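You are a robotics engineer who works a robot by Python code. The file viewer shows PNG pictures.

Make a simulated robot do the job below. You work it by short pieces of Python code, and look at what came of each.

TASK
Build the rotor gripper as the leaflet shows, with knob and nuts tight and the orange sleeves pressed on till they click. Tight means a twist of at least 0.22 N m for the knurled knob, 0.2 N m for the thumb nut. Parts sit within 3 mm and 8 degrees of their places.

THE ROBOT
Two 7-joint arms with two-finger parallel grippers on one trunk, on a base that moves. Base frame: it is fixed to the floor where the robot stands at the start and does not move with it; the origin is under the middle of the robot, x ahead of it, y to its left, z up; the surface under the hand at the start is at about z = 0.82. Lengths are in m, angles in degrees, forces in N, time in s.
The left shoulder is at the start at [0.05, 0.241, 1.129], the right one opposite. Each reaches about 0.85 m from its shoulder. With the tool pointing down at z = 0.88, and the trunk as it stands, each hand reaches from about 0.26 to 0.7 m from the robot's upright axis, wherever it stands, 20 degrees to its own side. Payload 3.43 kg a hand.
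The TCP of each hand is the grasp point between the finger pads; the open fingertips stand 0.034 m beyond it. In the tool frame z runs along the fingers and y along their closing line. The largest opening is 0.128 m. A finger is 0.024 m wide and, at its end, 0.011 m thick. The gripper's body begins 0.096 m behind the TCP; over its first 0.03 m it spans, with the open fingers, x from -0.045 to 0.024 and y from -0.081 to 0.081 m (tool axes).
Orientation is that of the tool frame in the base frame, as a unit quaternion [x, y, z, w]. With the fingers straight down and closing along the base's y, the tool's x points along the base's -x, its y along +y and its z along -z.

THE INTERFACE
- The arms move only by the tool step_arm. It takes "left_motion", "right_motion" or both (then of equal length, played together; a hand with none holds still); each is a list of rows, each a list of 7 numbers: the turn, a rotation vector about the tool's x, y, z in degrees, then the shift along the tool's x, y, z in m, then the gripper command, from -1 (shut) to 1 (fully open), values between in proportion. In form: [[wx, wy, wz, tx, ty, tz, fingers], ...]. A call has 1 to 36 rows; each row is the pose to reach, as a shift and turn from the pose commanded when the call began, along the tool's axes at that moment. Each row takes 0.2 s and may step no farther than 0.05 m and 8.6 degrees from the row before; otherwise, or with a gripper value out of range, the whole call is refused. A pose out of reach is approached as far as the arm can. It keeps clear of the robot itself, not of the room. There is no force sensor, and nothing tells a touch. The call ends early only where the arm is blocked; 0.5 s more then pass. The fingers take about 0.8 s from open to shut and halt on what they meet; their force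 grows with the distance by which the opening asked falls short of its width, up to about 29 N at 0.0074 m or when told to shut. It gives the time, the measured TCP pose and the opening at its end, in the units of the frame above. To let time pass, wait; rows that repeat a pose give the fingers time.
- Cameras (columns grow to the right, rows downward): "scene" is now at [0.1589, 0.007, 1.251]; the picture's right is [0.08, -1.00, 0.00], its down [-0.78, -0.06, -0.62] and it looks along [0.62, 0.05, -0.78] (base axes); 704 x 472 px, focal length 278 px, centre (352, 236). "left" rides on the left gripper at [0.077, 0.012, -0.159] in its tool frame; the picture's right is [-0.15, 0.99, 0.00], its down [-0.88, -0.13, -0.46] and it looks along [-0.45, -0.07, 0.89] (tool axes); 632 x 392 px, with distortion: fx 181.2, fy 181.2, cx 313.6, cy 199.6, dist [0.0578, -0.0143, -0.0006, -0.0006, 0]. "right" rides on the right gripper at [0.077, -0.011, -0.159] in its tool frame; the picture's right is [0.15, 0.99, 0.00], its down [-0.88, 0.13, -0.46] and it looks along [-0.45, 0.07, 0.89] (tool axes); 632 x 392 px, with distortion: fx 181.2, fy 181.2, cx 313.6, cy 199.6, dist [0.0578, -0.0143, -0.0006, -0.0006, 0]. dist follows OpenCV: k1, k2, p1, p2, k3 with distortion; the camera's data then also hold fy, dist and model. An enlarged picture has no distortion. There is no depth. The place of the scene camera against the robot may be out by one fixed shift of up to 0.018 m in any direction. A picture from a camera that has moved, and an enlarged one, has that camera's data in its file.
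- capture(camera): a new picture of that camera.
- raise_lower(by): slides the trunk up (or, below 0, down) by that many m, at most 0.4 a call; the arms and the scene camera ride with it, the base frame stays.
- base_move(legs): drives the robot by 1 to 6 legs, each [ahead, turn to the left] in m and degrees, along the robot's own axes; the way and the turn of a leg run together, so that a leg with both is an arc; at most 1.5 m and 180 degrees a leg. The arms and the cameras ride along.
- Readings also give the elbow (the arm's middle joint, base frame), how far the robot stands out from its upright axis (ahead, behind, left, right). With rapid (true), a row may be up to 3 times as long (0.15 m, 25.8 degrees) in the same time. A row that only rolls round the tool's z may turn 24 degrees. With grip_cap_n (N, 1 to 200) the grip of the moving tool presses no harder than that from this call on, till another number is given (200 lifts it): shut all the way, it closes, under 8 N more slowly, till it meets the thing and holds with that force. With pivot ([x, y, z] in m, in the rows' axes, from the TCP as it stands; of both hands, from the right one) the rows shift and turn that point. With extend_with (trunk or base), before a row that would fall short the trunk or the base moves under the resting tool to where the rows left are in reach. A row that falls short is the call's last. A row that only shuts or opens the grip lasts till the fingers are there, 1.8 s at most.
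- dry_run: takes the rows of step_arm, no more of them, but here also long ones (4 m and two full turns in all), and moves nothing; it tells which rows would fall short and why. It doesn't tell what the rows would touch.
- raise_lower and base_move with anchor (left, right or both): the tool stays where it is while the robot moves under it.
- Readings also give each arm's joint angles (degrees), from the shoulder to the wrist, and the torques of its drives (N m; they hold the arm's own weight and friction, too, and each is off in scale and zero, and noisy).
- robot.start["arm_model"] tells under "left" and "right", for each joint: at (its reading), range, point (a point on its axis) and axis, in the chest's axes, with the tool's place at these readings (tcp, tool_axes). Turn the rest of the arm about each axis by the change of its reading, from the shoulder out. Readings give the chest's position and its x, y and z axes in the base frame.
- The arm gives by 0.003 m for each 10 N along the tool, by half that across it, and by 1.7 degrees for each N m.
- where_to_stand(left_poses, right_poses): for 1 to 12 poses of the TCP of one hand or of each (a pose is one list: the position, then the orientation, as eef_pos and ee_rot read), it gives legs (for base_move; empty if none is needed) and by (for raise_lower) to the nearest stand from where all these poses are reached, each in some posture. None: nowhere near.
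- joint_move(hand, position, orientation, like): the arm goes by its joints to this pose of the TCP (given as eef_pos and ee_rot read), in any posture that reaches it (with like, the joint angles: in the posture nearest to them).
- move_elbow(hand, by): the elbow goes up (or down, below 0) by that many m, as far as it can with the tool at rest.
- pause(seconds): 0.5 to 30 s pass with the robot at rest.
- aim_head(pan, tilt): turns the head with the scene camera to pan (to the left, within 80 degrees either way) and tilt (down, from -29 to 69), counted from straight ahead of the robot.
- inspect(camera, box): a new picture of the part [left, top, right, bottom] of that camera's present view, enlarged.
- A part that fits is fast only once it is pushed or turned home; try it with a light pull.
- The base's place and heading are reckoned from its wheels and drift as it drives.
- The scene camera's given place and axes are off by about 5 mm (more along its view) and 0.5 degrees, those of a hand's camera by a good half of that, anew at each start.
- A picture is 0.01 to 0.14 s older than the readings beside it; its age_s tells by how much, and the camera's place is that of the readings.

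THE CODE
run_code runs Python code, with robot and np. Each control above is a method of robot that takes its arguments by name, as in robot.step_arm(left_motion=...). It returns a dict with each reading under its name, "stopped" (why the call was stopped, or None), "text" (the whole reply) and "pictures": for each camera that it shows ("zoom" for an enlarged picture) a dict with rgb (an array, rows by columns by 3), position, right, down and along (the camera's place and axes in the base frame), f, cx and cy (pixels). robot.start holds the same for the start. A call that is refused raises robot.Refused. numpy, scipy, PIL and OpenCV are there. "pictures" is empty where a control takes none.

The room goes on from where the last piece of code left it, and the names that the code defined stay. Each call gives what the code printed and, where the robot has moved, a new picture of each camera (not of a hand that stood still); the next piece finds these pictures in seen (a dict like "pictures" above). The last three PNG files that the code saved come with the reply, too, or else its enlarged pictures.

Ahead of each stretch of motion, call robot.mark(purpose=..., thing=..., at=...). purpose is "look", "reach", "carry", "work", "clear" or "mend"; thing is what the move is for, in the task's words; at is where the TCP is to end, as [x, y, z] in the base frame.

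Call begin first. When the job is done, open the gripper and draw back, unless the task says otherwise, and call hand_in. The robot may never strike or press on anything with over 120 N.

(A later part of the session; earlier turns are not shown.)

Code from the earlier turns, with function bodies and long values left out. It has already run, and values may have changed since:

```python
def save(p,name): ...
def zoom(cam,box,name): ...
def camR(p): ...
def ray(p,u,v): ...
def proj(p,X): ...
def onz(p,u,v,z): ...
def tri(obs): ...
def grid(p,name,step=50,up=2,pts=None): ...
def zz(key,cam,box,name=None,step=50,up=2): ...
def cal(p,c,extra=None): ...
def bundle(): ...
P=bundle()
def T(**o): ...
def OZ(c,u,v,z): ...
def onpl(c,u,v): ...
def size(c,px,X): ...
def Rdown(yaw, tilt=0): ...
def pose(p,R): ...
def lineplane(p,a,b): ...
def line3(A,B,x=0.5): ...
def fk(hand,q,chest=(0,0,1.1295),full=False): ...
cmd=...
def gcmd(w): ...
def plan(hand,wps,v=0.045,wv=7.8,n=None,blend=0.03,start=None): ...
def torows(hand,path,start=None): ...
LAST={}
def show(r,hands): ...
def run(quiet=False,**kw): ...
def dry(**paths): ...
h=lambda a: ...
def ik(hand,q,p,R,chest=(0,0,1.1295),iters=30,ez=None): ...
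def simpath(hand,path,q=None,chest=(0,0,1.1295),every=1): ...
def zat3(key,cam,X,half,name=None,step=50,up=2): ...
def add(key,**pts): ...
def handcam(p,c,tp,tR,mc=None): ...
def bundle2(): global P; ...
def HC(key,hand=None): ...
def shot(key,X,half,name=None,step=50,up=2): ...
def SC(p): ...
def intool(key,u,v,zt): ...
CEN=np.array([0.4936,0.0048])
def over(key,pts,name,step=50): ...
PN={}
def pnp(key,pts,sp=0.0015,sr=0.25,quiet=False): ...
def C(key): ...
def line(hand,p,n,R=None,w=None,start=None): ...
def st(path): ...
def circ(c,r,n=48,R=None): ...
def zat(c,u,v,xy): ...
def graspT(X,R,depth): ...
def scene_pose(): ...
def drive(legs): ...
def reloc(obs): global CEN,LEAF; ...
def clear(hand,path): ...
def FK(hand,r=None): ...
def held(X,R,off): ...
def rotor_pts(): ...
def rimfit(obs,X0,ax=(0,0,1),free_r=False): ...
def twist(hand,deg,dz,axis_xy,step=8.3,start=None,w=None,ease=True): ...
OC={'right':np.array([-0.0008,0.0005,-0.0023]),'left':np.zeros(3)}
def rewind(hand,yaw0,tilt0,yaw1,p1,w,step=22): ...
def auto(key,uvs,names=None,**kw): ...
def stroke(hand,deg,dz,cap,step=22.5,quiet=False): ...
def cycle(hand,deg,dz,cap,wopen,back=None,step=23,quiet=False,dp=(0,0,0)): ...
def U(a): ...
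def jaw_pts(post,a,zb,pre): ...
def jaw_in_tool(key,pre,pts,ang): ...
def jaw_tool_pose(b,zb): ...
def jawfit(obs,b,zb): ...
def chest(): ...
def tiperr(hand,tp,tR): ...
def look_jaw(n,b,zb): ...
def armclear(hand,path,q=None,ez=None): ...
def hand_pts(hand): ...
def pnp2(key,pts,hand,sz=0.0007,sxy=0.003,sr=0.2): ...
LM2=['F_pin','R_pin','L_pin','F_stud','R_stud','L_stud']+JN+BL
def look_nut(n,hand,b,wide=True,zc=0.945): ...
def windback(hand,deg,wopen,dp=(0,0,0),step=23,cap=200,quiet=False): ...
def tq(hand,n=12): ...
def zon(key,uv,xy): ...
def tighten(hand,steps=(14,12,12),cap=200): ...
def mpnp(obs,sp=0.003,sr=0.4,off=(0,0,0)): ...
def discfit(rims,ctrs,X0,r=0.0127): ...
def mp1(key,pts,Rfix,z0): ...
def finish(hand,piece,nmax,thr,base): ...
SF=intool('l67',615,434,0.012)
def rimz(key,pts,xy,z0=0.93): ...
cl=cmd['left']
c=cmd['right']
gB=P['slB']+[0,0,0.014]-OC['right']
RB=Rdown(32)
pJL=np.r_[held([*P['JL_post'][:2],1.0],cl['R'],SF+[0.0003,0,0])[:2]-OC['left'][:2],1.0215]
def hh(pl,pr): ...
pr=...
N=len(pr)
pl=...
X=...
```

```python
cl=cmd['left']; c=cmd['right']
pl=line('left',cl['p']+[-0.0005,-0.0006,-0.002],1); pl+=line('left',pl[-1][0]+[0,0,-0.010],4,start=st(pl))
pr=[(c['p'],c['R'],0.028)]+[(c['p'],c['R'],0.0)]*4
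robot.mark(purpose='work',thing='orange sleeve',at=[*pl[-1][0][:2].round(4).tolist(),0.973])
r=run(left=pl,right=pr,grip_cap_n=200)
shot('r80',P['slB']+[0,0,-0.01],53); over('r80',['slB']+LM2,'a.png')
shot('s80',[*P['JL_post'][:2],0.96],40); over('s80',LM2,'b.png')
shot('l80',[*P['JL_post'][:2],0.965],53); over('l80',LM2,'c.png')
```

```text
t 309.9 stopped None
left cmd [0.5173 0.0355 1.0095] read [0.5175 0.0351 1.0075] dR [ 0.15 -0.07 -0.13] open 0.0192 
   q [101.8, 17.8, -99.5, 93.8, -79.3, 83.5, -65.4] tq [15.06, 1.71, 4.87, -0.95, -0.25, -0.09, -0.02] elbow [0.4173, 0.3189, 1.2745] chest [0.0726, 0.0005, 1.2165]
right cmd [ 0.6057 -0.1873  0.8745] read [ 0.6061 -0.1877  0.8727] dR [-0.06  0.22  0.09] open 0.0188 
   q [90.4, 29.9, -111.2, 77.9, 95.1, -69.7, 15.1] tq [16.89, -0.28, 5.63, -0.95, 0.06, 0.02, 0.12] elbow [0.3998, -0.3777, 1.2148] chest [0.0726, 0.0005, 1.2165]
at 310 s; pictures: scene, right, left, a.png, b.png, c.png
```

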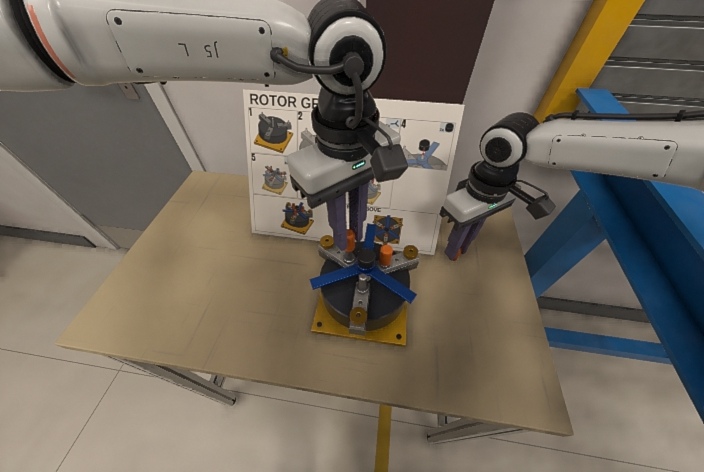

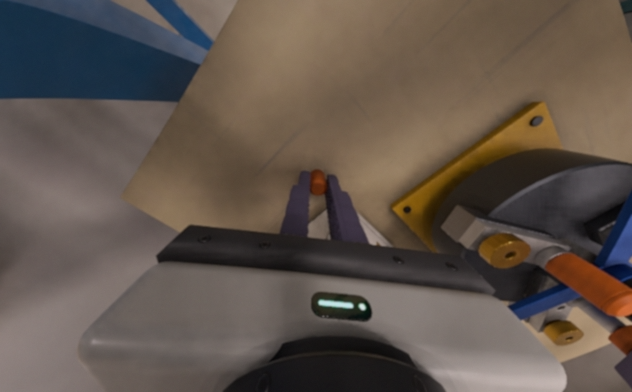

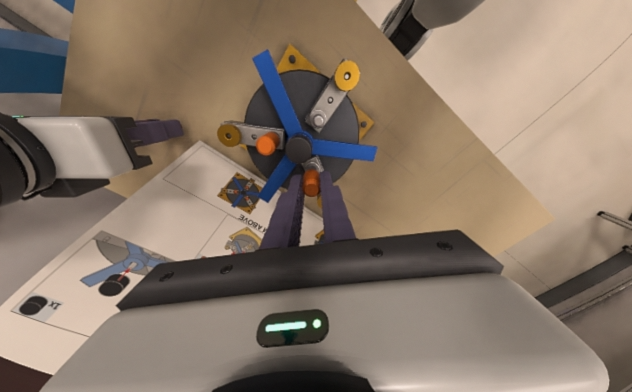

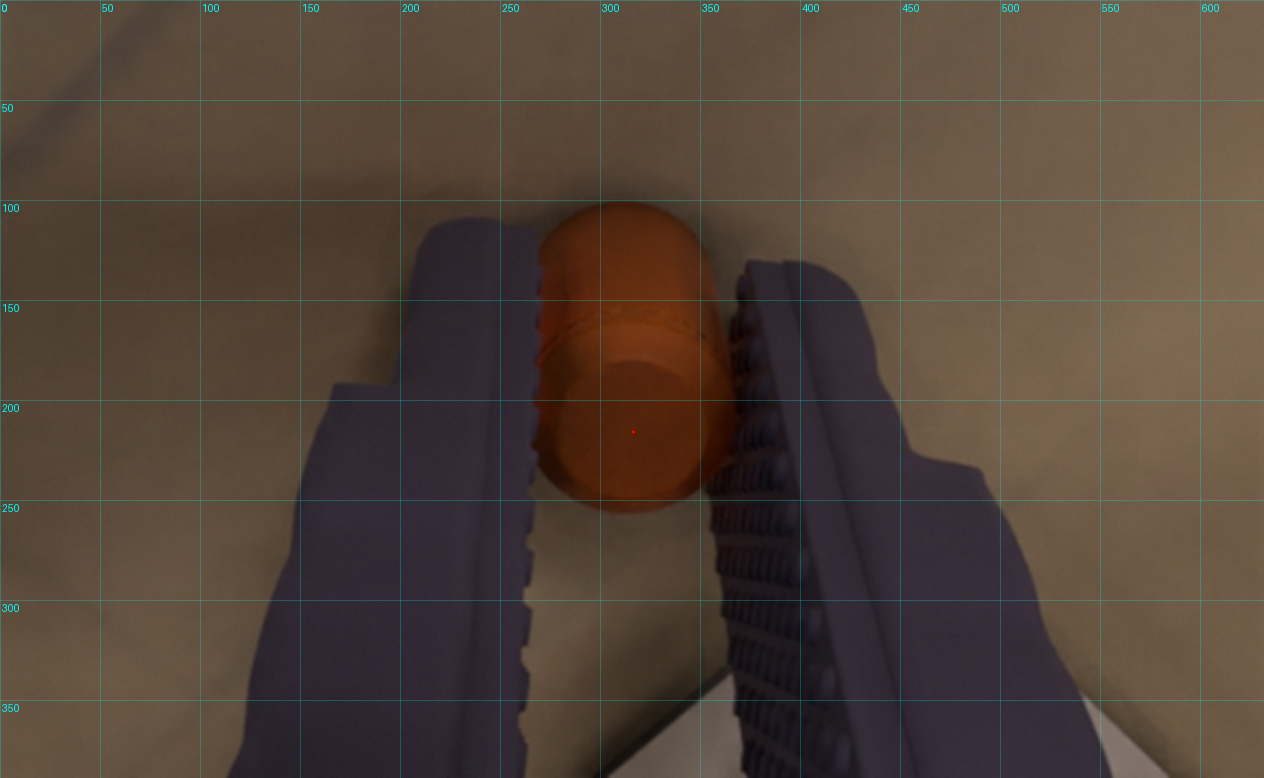

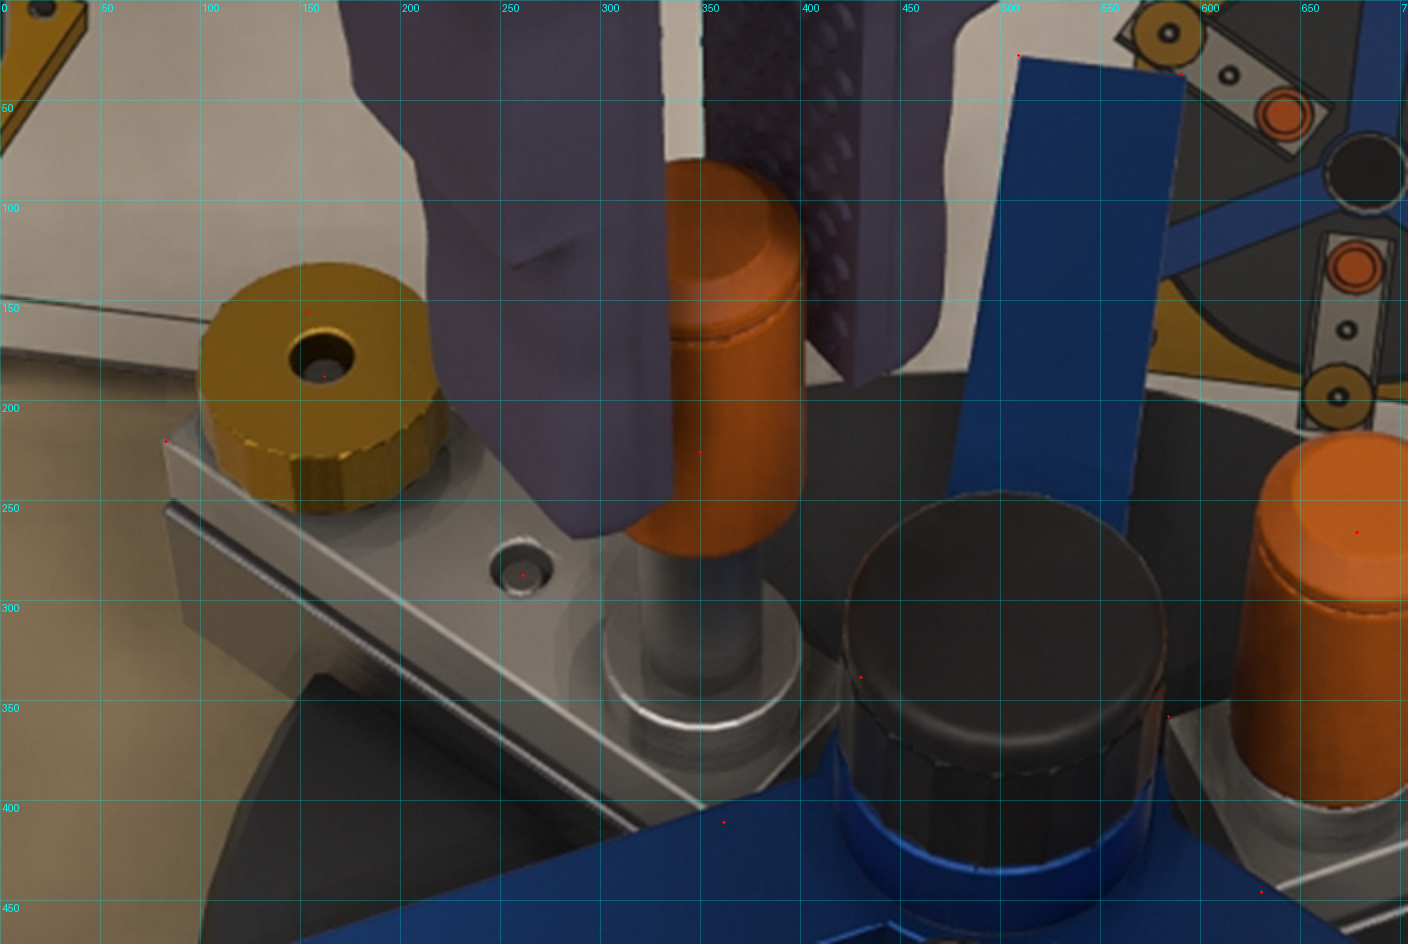

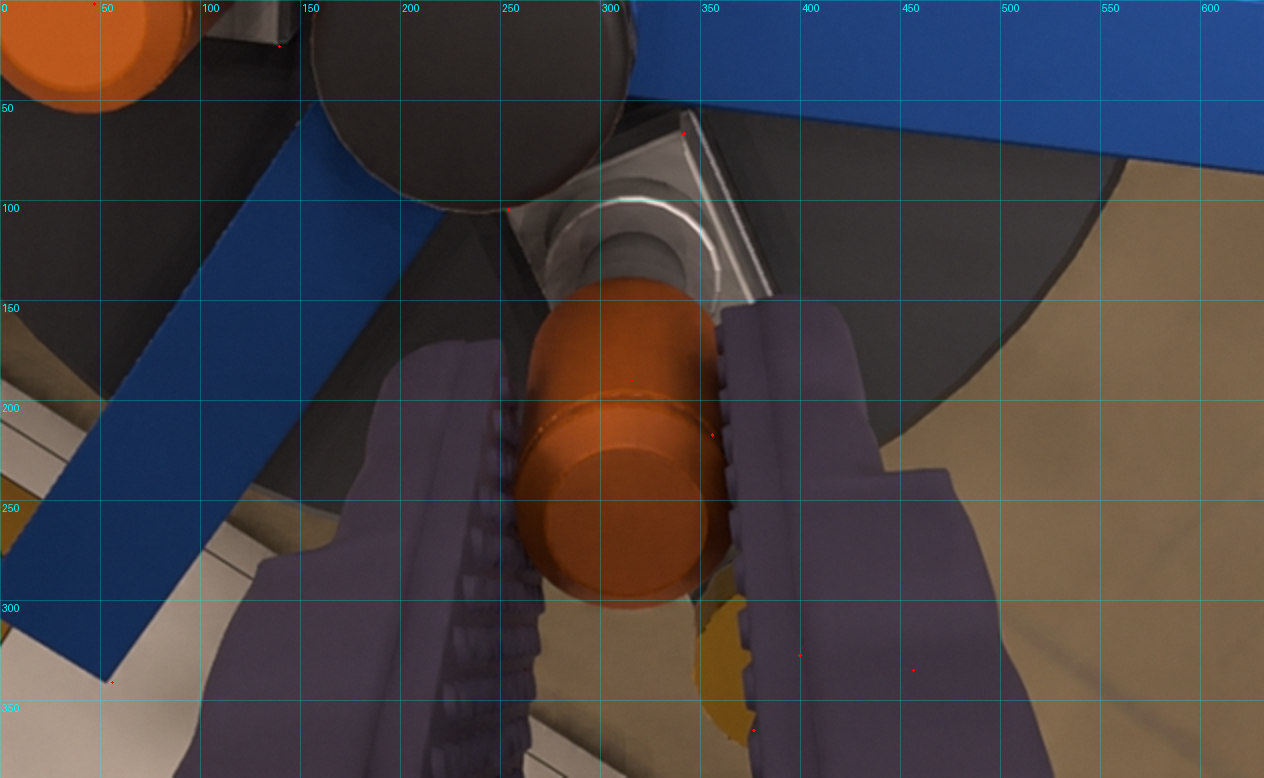

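```python
rimz('s80',[(804,478),(790,512),(752,544),(700,557),(655,551),(622,531)],P['JL_post'][:2],0.958)
rimz('s80',[(604,655),(620,695),(660,721),(700,727),(745,718),(785,690),(800,650)],P['JL_post'][:2])
SB=intool('r80',631,429,0.014); print(SB)
cl=cmd['left']; c=cmd['right']
pl=plan('left',[([*cl['p'][:2],0.9845],None,None)],n=6); pl+=line('left',[*cl['p'][:2],0.971],5,start=st(pl))
WR=np.array([0.49,-0.18,1.035])
pr=plan('right',[([c['p'][0]-0.003,c['p'][1]-0.002,0.94],None,None),(WR,Rdown(10),None)],v=0.04,blend=0.02,n=len(pl))
print(armclear('right',pr),clear('right',pr),hh(pl,pr))
r=run(left=pl,right=pr)
shot('s81',[*P['JL_post'][:2],0.94],30); over('s81',LM2,'b.png')
shot('l81',[*P['JL_post'][:2],0.95],53); over('l81',LM2,'c.png')
```

```text
z,r [0.9598 0.0098] [ 0.04 -0.16 -0.17 -0.03  0.18  0.15]
z,r [0.931  0.0098] [ 0.13  0.33  0.16 -0.07 -0.2  -0.12 -0.24]
[0.001 0.    0.014]
(np.float64(0.08), array([ 112.,   44., -106.,  112.,  104.,  -84.,   55.]), array([ 0.344, -0.441,  1.299])) (np.float64(0.024), np.float64(0.108)) 0.06
t 312.9 stopped None
left cmd [0.5173 0.0355 0.971 ] read [0.5169 0.0362 0.9808] dR [ 0.29 -0.14 -0.13] open 0.0192 
   q [99.1, 17.7, -101.1, 94.0, -82.0, 81.1, -65.0] tq [7.33, 0.31, -0.46, -0.28, -0.47, -0.5, -0.02] elbow [0.423, 0.3186, 1.2586] chest [0.0711, 0.0008, 1.2148]
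right cmd [ 0.49  -0.18   1.035] read [ 0.4909 -0.1794  1.0313] dR [ 0.35 -0.08  0.02] open 0.0188 
   q [111.7, 43.5, -106.7, 111.4, 103.9, -83.4, 54.6] tq [12.7, -1.93, 5.91, -1.88, 0.02, 0.03, 0.07] elbow [0.3464, -0.4393, 1.2972] chest [0.0711, 0.0008, 1.2148]
at 313 s; pictures: scene, right, left, b.png, c.png
```

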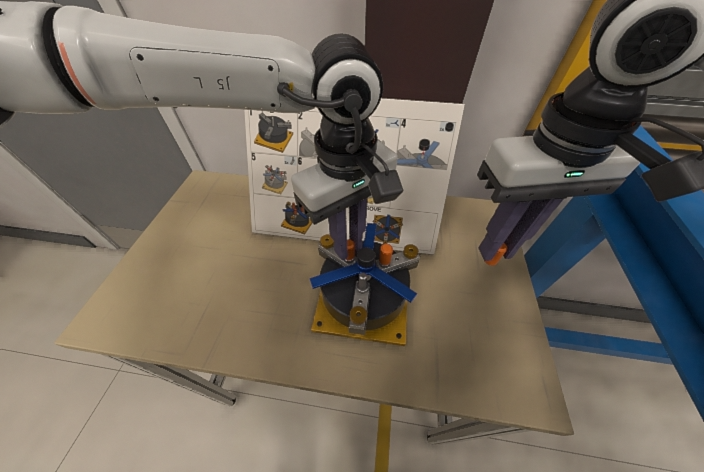

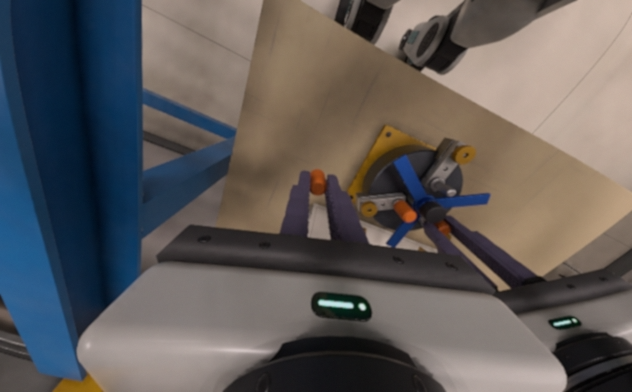

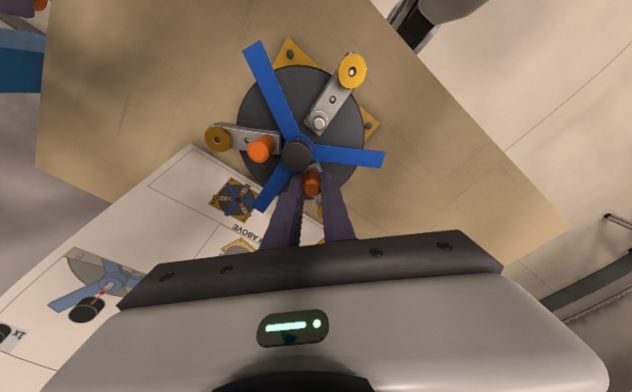

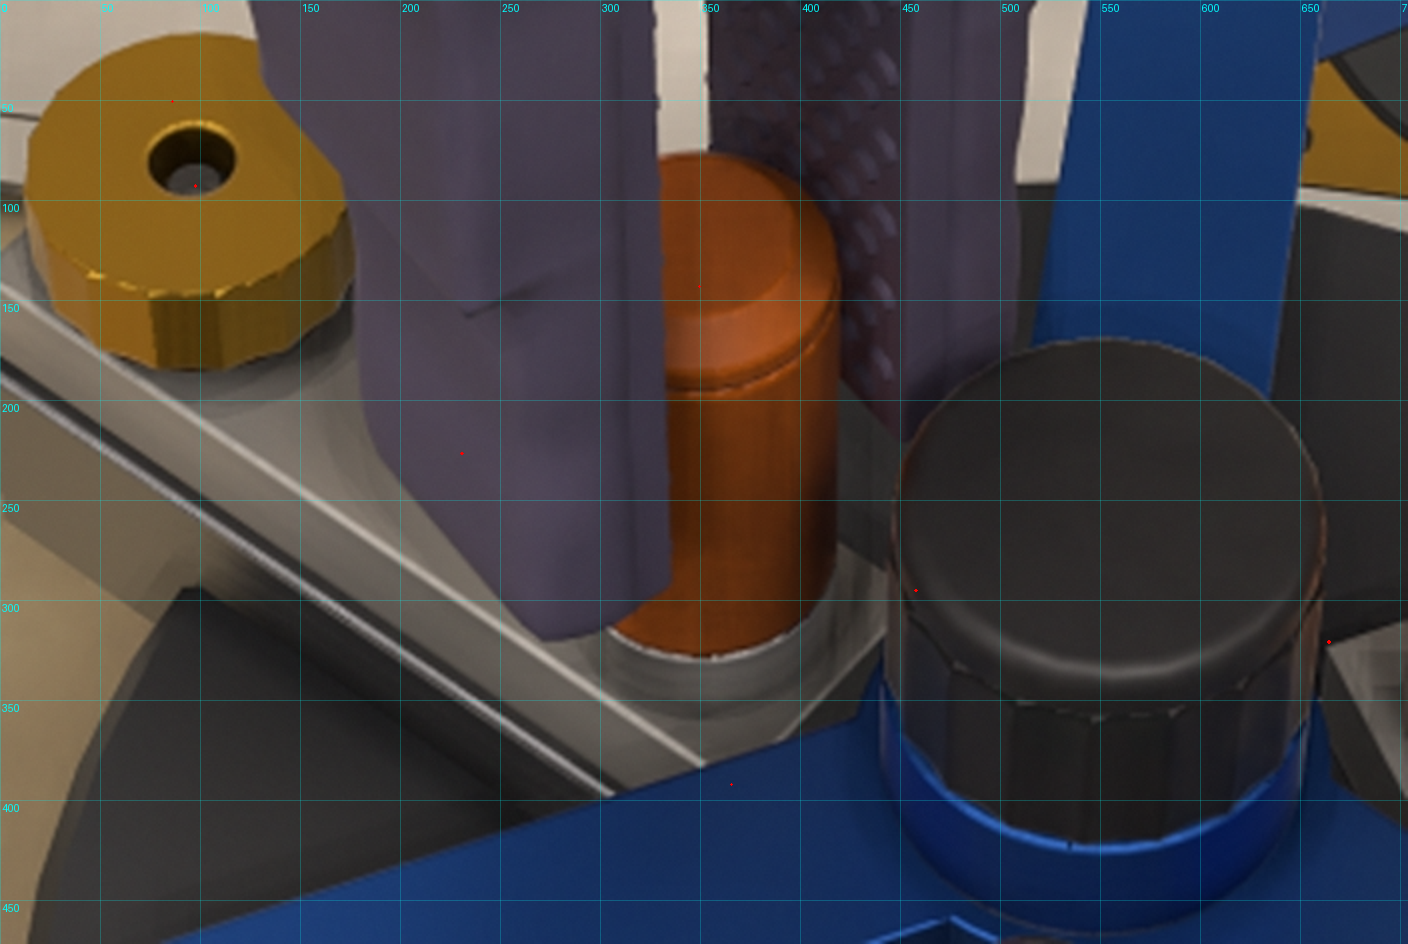

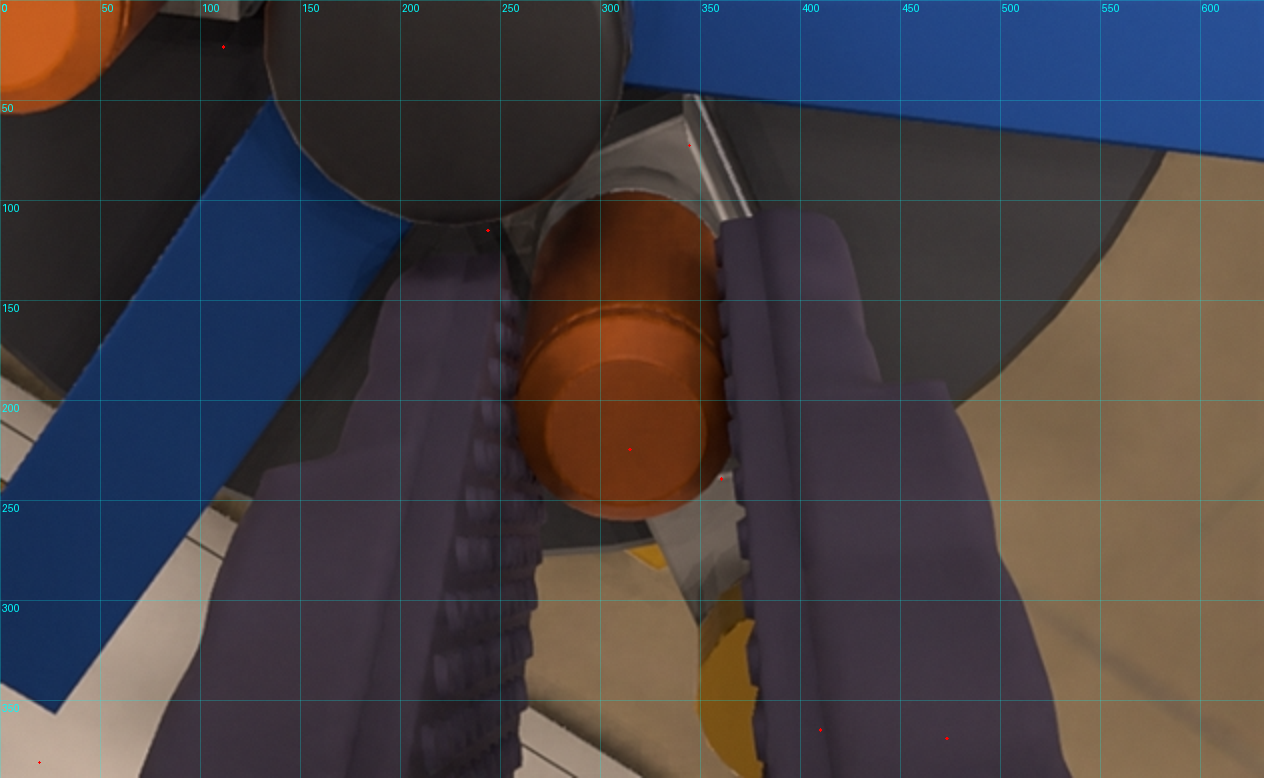

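```python
cl=cmd['left']
r=run(left=plan('left',[([*cl['p'][:2],0.983],None,None)],n=5))
shot('s82',[*P['JL_post'][:2],0.94],30); over('s82',LM2,'b.png')
```

```text
t 314.2 stopped None
left cmd [0.5173 0.0355 0.983 ] read [0.517  0.0362 0.9808] dR [ 0.29 -0.14 -0.13] open 0.0192 
   q [99.2, 17.9, -101.0, 94.4, -81.9, 81.1, -64.8] tq [17.12, 2.16, 5.36, -0.9, -0.26, 0.81, -0.02] elbow [0.421, 0.3192, 1.26] chest [0.0721, -0.0005, 1.2153]
at 314 s; pictures: scene, b.png
```

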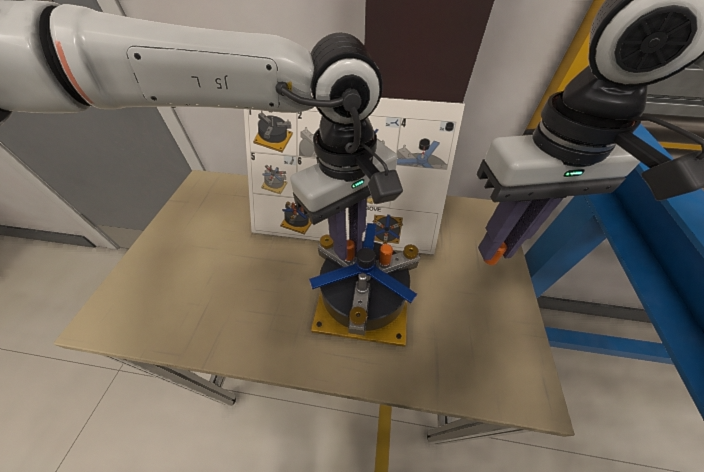

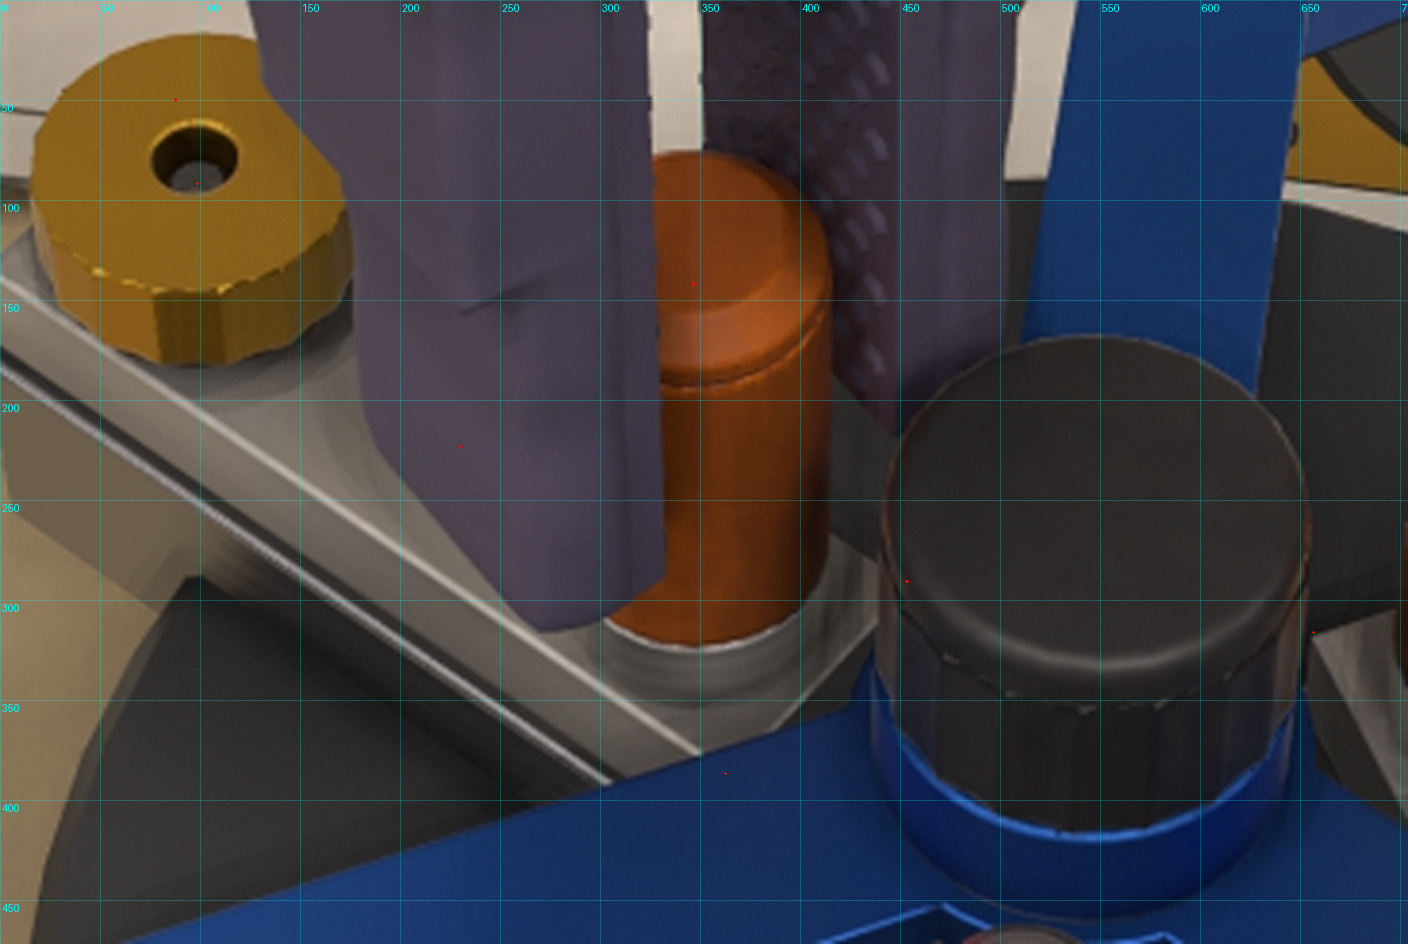

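```python
def force(hand,q,tau,tau0,depth=0.03):
    q=np.array(q,float)
    def tip(q):
        o=fk(hand,q,chest()); p,R=o[0],o[1]
        return p+(R.apply([0,0,depth]) if hasattr(R,'apply') else R@np.array([0,0,depth]))
    J=np.array([(tip(q+0.05*np.eye(7)[i])-tip(q-0.05*np.eye(7)[i]))/np.radians(0.1) for i in range(7)])
    sd=np.array([0.45,0.5,0.25,0.35,0.08,0.08,0.05]); d=np.array(tau)-np.array(tau0)
    A=J/sd[:,None]; F=np.linalg.lstsq(A,d/sd,rcond=None)[0]
    print('F on part',F.round(1),'+-',np.sqrt(np.diag(np.linalg.inv(A.T@A))).round(1),'res',((J@F-d)/sd).round(1)); return F
r0=[15.1,0.3,5.75,-1.6,0.04,0.0,0.08]; qr=[104.9,15.2,-109.1,94.8,103.2,-74.2,127.6]
for t in ([13.51,-1.41,6.08,-0.74,0.8,0.35,0.12],[7.4,-1.93,1.22,-0.53,-0.02,0.86,0.04],[16.63,-0.47,7.44,-0.96,0.78,-0.11,0.11],[15.77,-0.81,6.43,-1.99,0.33,0.27,0.08],[6.72,-1.72,-0.14,-0.55,-0.46,0.86,0.08],[18.03,1.19,8.22,-2.16,0.07,-0.49,0.07]): force('right',qr,t,r0)
l0=[15.1,1.2,4.75,-0.75,-0.18,-0.03,-0.05]; ql=[99.2,17.9,-101.0,94.4,-81.9,81.1,-64.8]
for t in ([7.33,0.31,-0.46,-0.28,-0.47,-0.5,-0.02],[17.12,2.16,5.36,-0.9,-0.26,0.81,-0.02]): force('left',ql,t,l0)
```

```text
F on part [-2.5  2.1 -1.6] +- [0.3 0.3 0.7] res [ 0.6  0.9 -0.4  0.7  0.1  0.3 -0.8]
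F on part [  1.1   3.2 -19.5] +- [0.3 0.3 0.7] res [ 0.9  0.8 -0.7  0.2  0.3  0.4  0.8]
F on part [-2.9  0.4  5.6] +- [0.3 0.3 0.7] res [-0.3  0.7  0.2  0.1  0.   0.  -0.6]
F on part [-0.7  1.2  1.4] +- [0.3 0.3 0.7] res [-0.7  1.3  0.7  1.7 -0.5  0.   0. ]
F on part [  2.7   2.7 -23.2] +- [0.3 0.3 0.7] res [ 0.2  1.  -0.3 -0.7  0.5  0.2  0. ]
F on part [-0.7 -1.6  9.5] +- [0.3 0.3 0.7] res [ 1.3 -0.  -0.9  0.2  0.2  0.3  0.2]
F on part [  1.5  -1.6 -19.1] +- [0.3 0.3 0.7] res [ 1.4  0.  -1.   0.   0.3 -0.3 -0.6]
F on part [-0.6  3.1  5.2] +- [0.3 0.3 0.7] res [-0.3  0.4  0.1 -0.3  0.1 -0.  -0.6]
at 314 s; pictures: none, as the robot has not moved
```

```python
cl=cmd['left']; c=cmd['right']
EL=np.array([0.46,0.28,1.06])
pl=[(cl['p'],cl['R'],0.032)]
pl+=plan('left',[([*cl['p'][:2],1.03],None,None),(EL,Rdown(20),0.06)],v=0.04,blend=0.012,start=st(pl),n=12)
pJF=np.r_[held([*P['JF_post'][:2],1.0],c['R'],SB)[:2]-[0.0002,0.0002],1.024]
pr=[(c['p'],c['R'],0.0)]*5+plan('right',[([pJF[0]+0.002,pJF[1]-0.02,1.037],None,None),(pJF+[0,0,0.007],None,None),(pJF,None,None)],v=0.04,blend=0.012,n=10)
pl+=[pl[-1]]*(len(pr)-len(pl))
for a,b in zip(pl,pr): print(a[0].round(3),b[0].round(3))
print(armclear('right',pr),clear('right',pr),armclear('left',pl),clear('left',pl),hh(pl,pr))
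assert hh(pl,pr)>0.04
robot.mark(purpose='carry',thing='orange sleeve',at=pJF.round(4).tolist())
r=run(left=pl,right=pr)
shot('r83',[*CEN[:2],0.95],100); over('r83',LM2,'a.png')
shot('s83',[*P['JF_post'][:2],0.968],50); over('s83',LM2,'b.png')
shot('r83b',[*P['JF_post'][:2],0.975],53); over('r83b',LM2,'c.png')
```

```text
[0.517 0.036 0.983] [ 0.49  -0.18   1.035]
[0.517 0.036 0.995] [ 0.49  -0.18   1.035]
[0.517 0.036 1.018] [ 0.49  -0.18   1.035]
[0.513 0.053 1.032] [ 0.49  -0.18   1.035]
[0.507 0.081 1.036] [ 0.49  -0.18   1.035]
[0.5   0.109 1.039] [ 0.488 -0.17   1.035]
[0.493 0.138 1.043] [ 0.485 -0.151  1.035]
[0.487 0.166 1.046] [ 0.481 -0.127  1.036]
[0.48  0.195 1.05 ] [ 0.478 -0.104  1.036]
[0.473 0.223 1.053] [ 0.474 -0.08   1.036]
[0.467 0.252 1.057] [ 0.47  -0.056  1.036]
[0.462 0.271 1.059] [ 0.466 -0.032  1.037]
[0.46 0.28 1.06] [ 0.462 -0.008  1.035]
[0.46 0.28 1.06] [0.461 0.006 1.03 ]
[0.46 0.28 1.06] [0.461 0.008 1.024]
(np.float64(0.124), array([ 109.,   12., -102.,  100.,  107.,  -79.,   75.]), array([ 0.414, -0.284,  1.312])) (np.float64(0.179), np.float64(0.13)) (np.float64(0.405), array([ 109.,   64.,  -97.,  118.,  -78.,   95., -106.]), array([0.27 , 0.511, 1.264])) (np.float64(0.116), np.float64(0.338)) 0.065
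t 318.9 stopped None
left cmd [0.46 0.28 1.06] read [0.4602 0.2802 1.0594] dR [-0.04  0.23 -0.15] open 0.0601 
   q [109.1, 63.8, -96.8, 117.8, -77.5, 95.2, -105.7] tq [10.62, -1.95, 4.57, -1.17, -0.13, 0.02, -0.05] elbow [0.2691, 0.5135, 1.2635] chest [0.0722, 0.0014, 1.2155]
right cmd [0.4607 0.0083 1.024 ] read [0.459  0.0085 1.0194] dR [ 0.   0.  -0.1] open 0.0188 
   q [108.4, 11.7, -102.5, 100.4, 106.5, -78.6, 75.0] tq [14.74, 1.28, 6.04, -2.15, 0.14, -0.11, 0.1] elbow [0.4167, -0.2815, 1.3106] chest [0.0722, 0.0014, 1.2155]
at 319 s; pictures: scene, right, left, a.png, b.png, c.png
```

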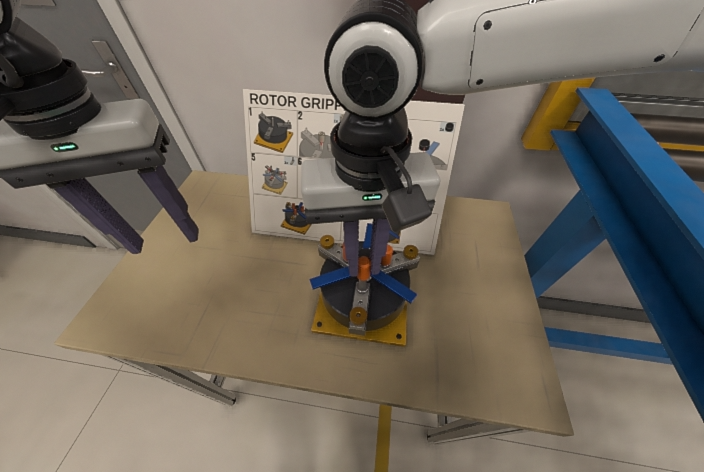

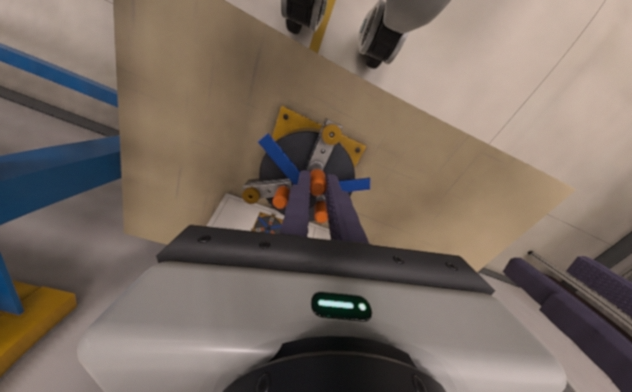

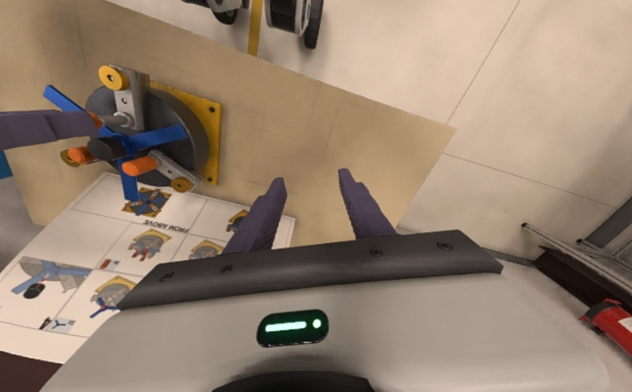

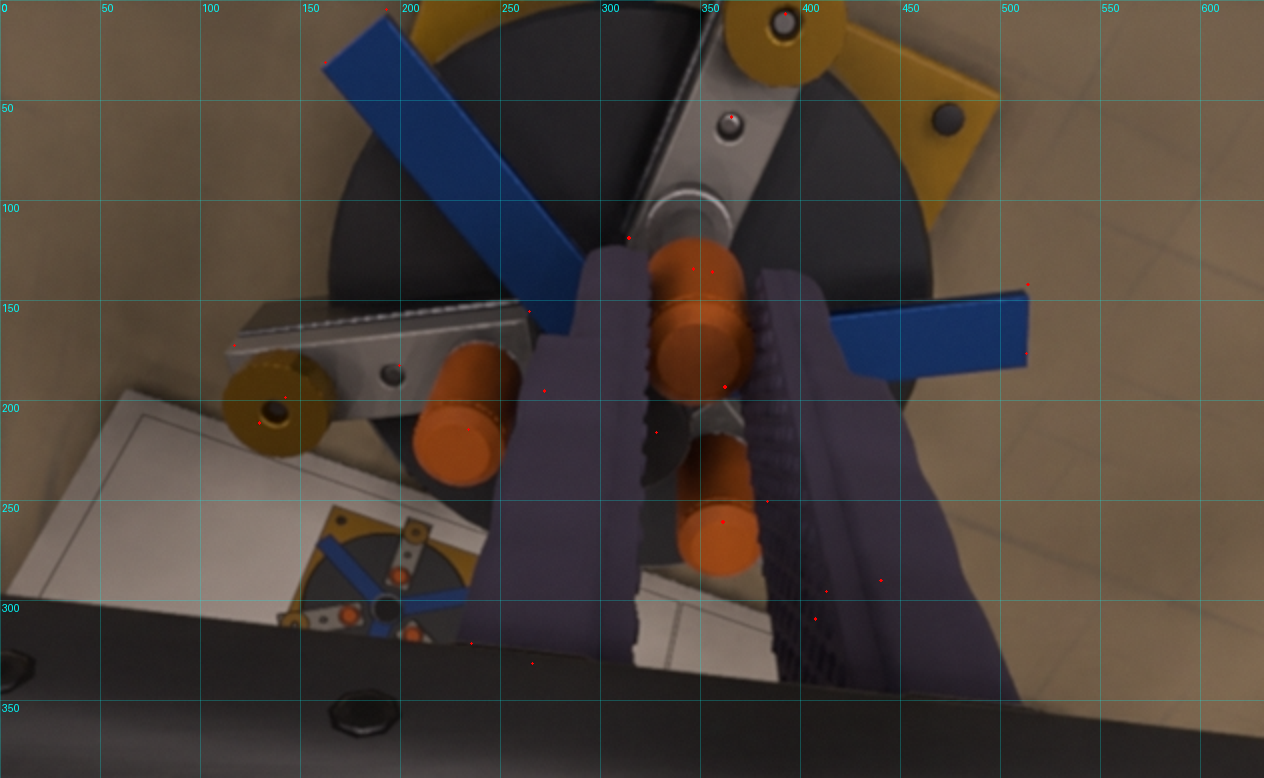

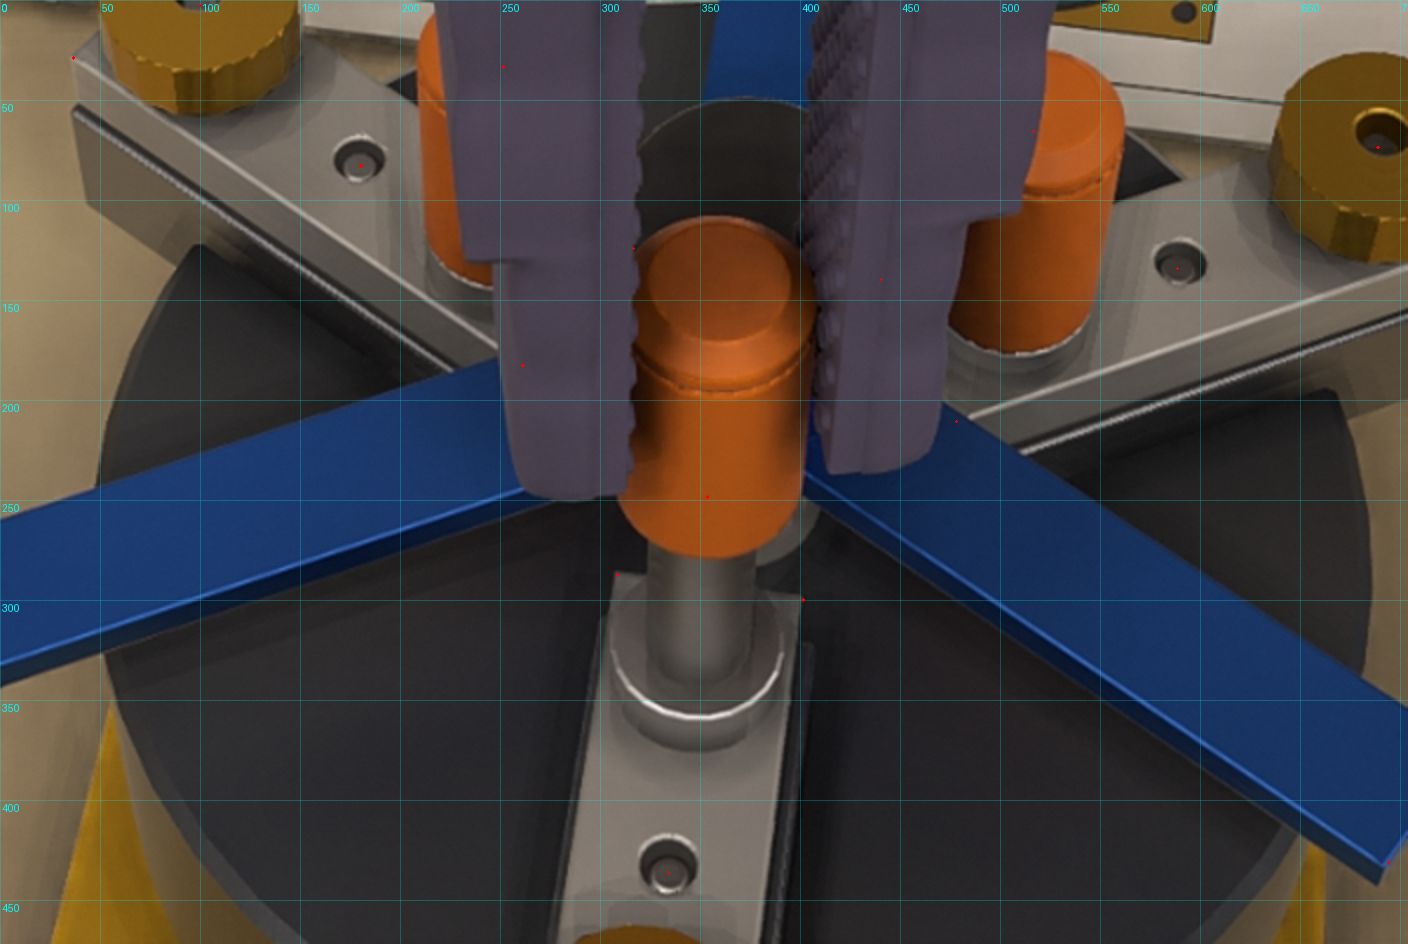

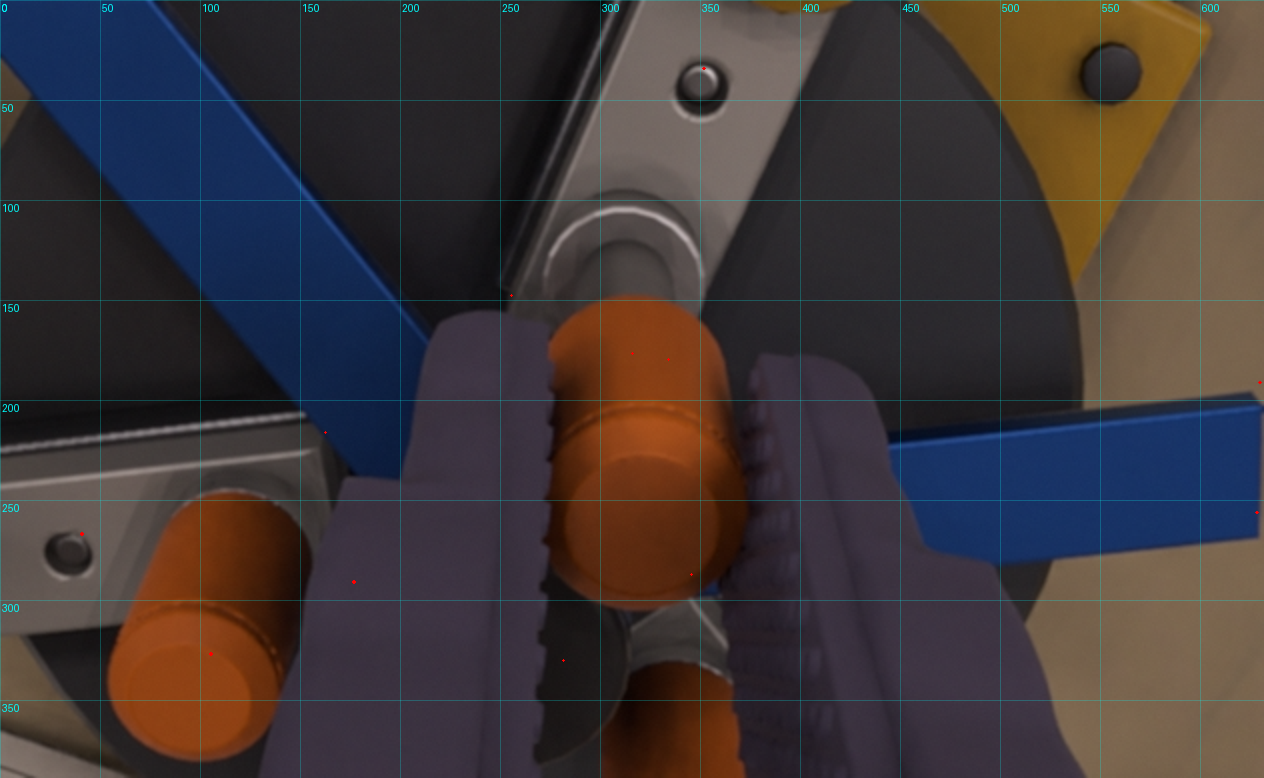

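```python
mpnp({'r83':{'bl_bm':(388,16),'bl_bp':(321,69),'F_stud':(785,22),'JR_op':(227,354),'JR_om':(227,354)} if 0 else {'bl_bm':(388,16),'bl_bp':(321,69),'F_stud':(785,22),'R_stud':(275,411)},'r83b':{'JF_h1':(702,91),'JR_h1':(69,556),'bl_ap':(1261,405),'bl_am':(1259,537),'scrL':(1111,74)}},off=OC['right'])
print('by tool',PN['r83b'][0]+PN['r83b'][1].apply(intool('r83b',642,524,0.014)+[0,0,0.0395]),P['JF_post'])
X=discfit({'s83':[(617,490),(630,526),(665,550),(708,558),(755,548),(790,520),(802,480)],'r83b':[(634,295),(580,312),(690,314),(720,352)]},{},[*P['JF_post'][:2],0.968],r=0.0097)
print('err mm',(X[:2]-P['JF_post'][:2])*1000)
shot('l83',[*P['JF_post'][:2],0.96],53); over('l83',LM2,'a.png')
```

```text
tool off cmd mm [-1.04 -0.09 -3.83] deg [0.13 0.15 0.31] res [-4.4, 0.3, -0.8, 0.4, 0.7, 0.7, 2.2, -2.5, 0.5, -1.6, -0.2, 0.1, 0.4, 0.1, -0.2, -0.5, -0.1, 1.2]
by tool [0.4586 0.0081 0.9667] [0.4599 0.0083 0.963 ]
[0.4588 0.0084 0.9685] [ 0.1   0.41  0.05 -0.23 -0.18  0.12  0.26  0.07  0.13 -0.1  -0.03]
err mm [-1.0963  0.049 ]
at 319 s; pictures: a.png
```

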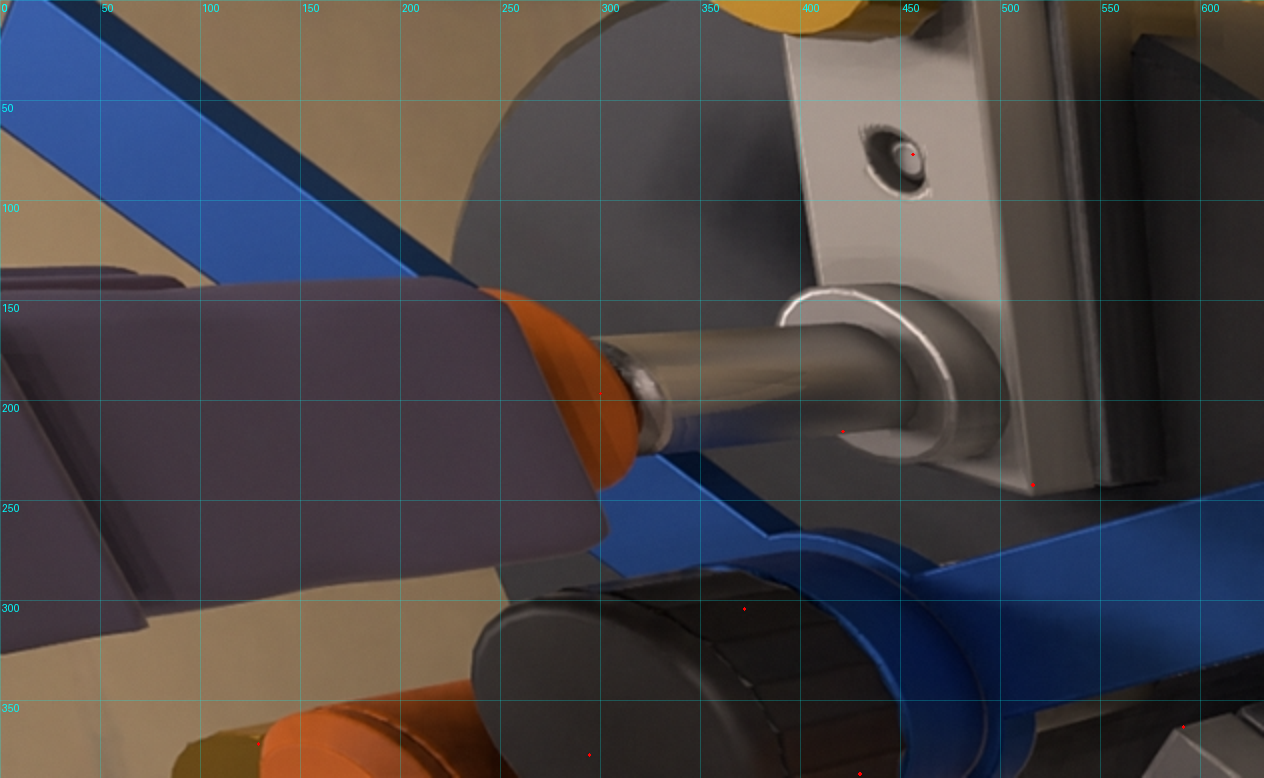

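```python
c=cmd['right']; r0F=LAST['r']['right_joint torques']
pr=line('right',c['p']+[0.0011,0,-0.001],1); pr+=line('right',pr[-1][0]+[0,0,-0.010],4,start=st(pr))
robot.mark(purpose='work',thing='orange sleeve',at=[*pr[-1][0][:2].round(4).tolist(),0.976])
r=run(right=pr)
force('right',r['right_joint angles'],r['right_joint torques'],[14.4,0.8,6.0,-1.7,0.08,-0.03,0.1])
shot('s84',[*P['JF_post'][:2],0.955],40); over('s84',LM2,'b.png')
```

```text
t 320.3 stopped None
right cmd [0.4618 0.0083 1.013 ] read [0.4601 0.0095 1.0079] dR [-0.13  0.22 -0.1 ] open 0.0188 
   q [107.2, 11.6, -103.3, 100.3, 105.4, -77.8, 75.0] tq [14.17, 1.53, 5.49, -1.84, -0.19, -0.17, 0.1] elbow [0.4131, -0.2849, 1.3019] chest [0.0724, 0.0015, 1.2155]
F on part [ 1.  -0.6 -1. ] +- [0.3 0.3 0.7] res [ 0.3 -0.8 -0.1 -0.3  0.  -0.1 -0. ]
at 320 s; pictures: scene, right, b.png
```

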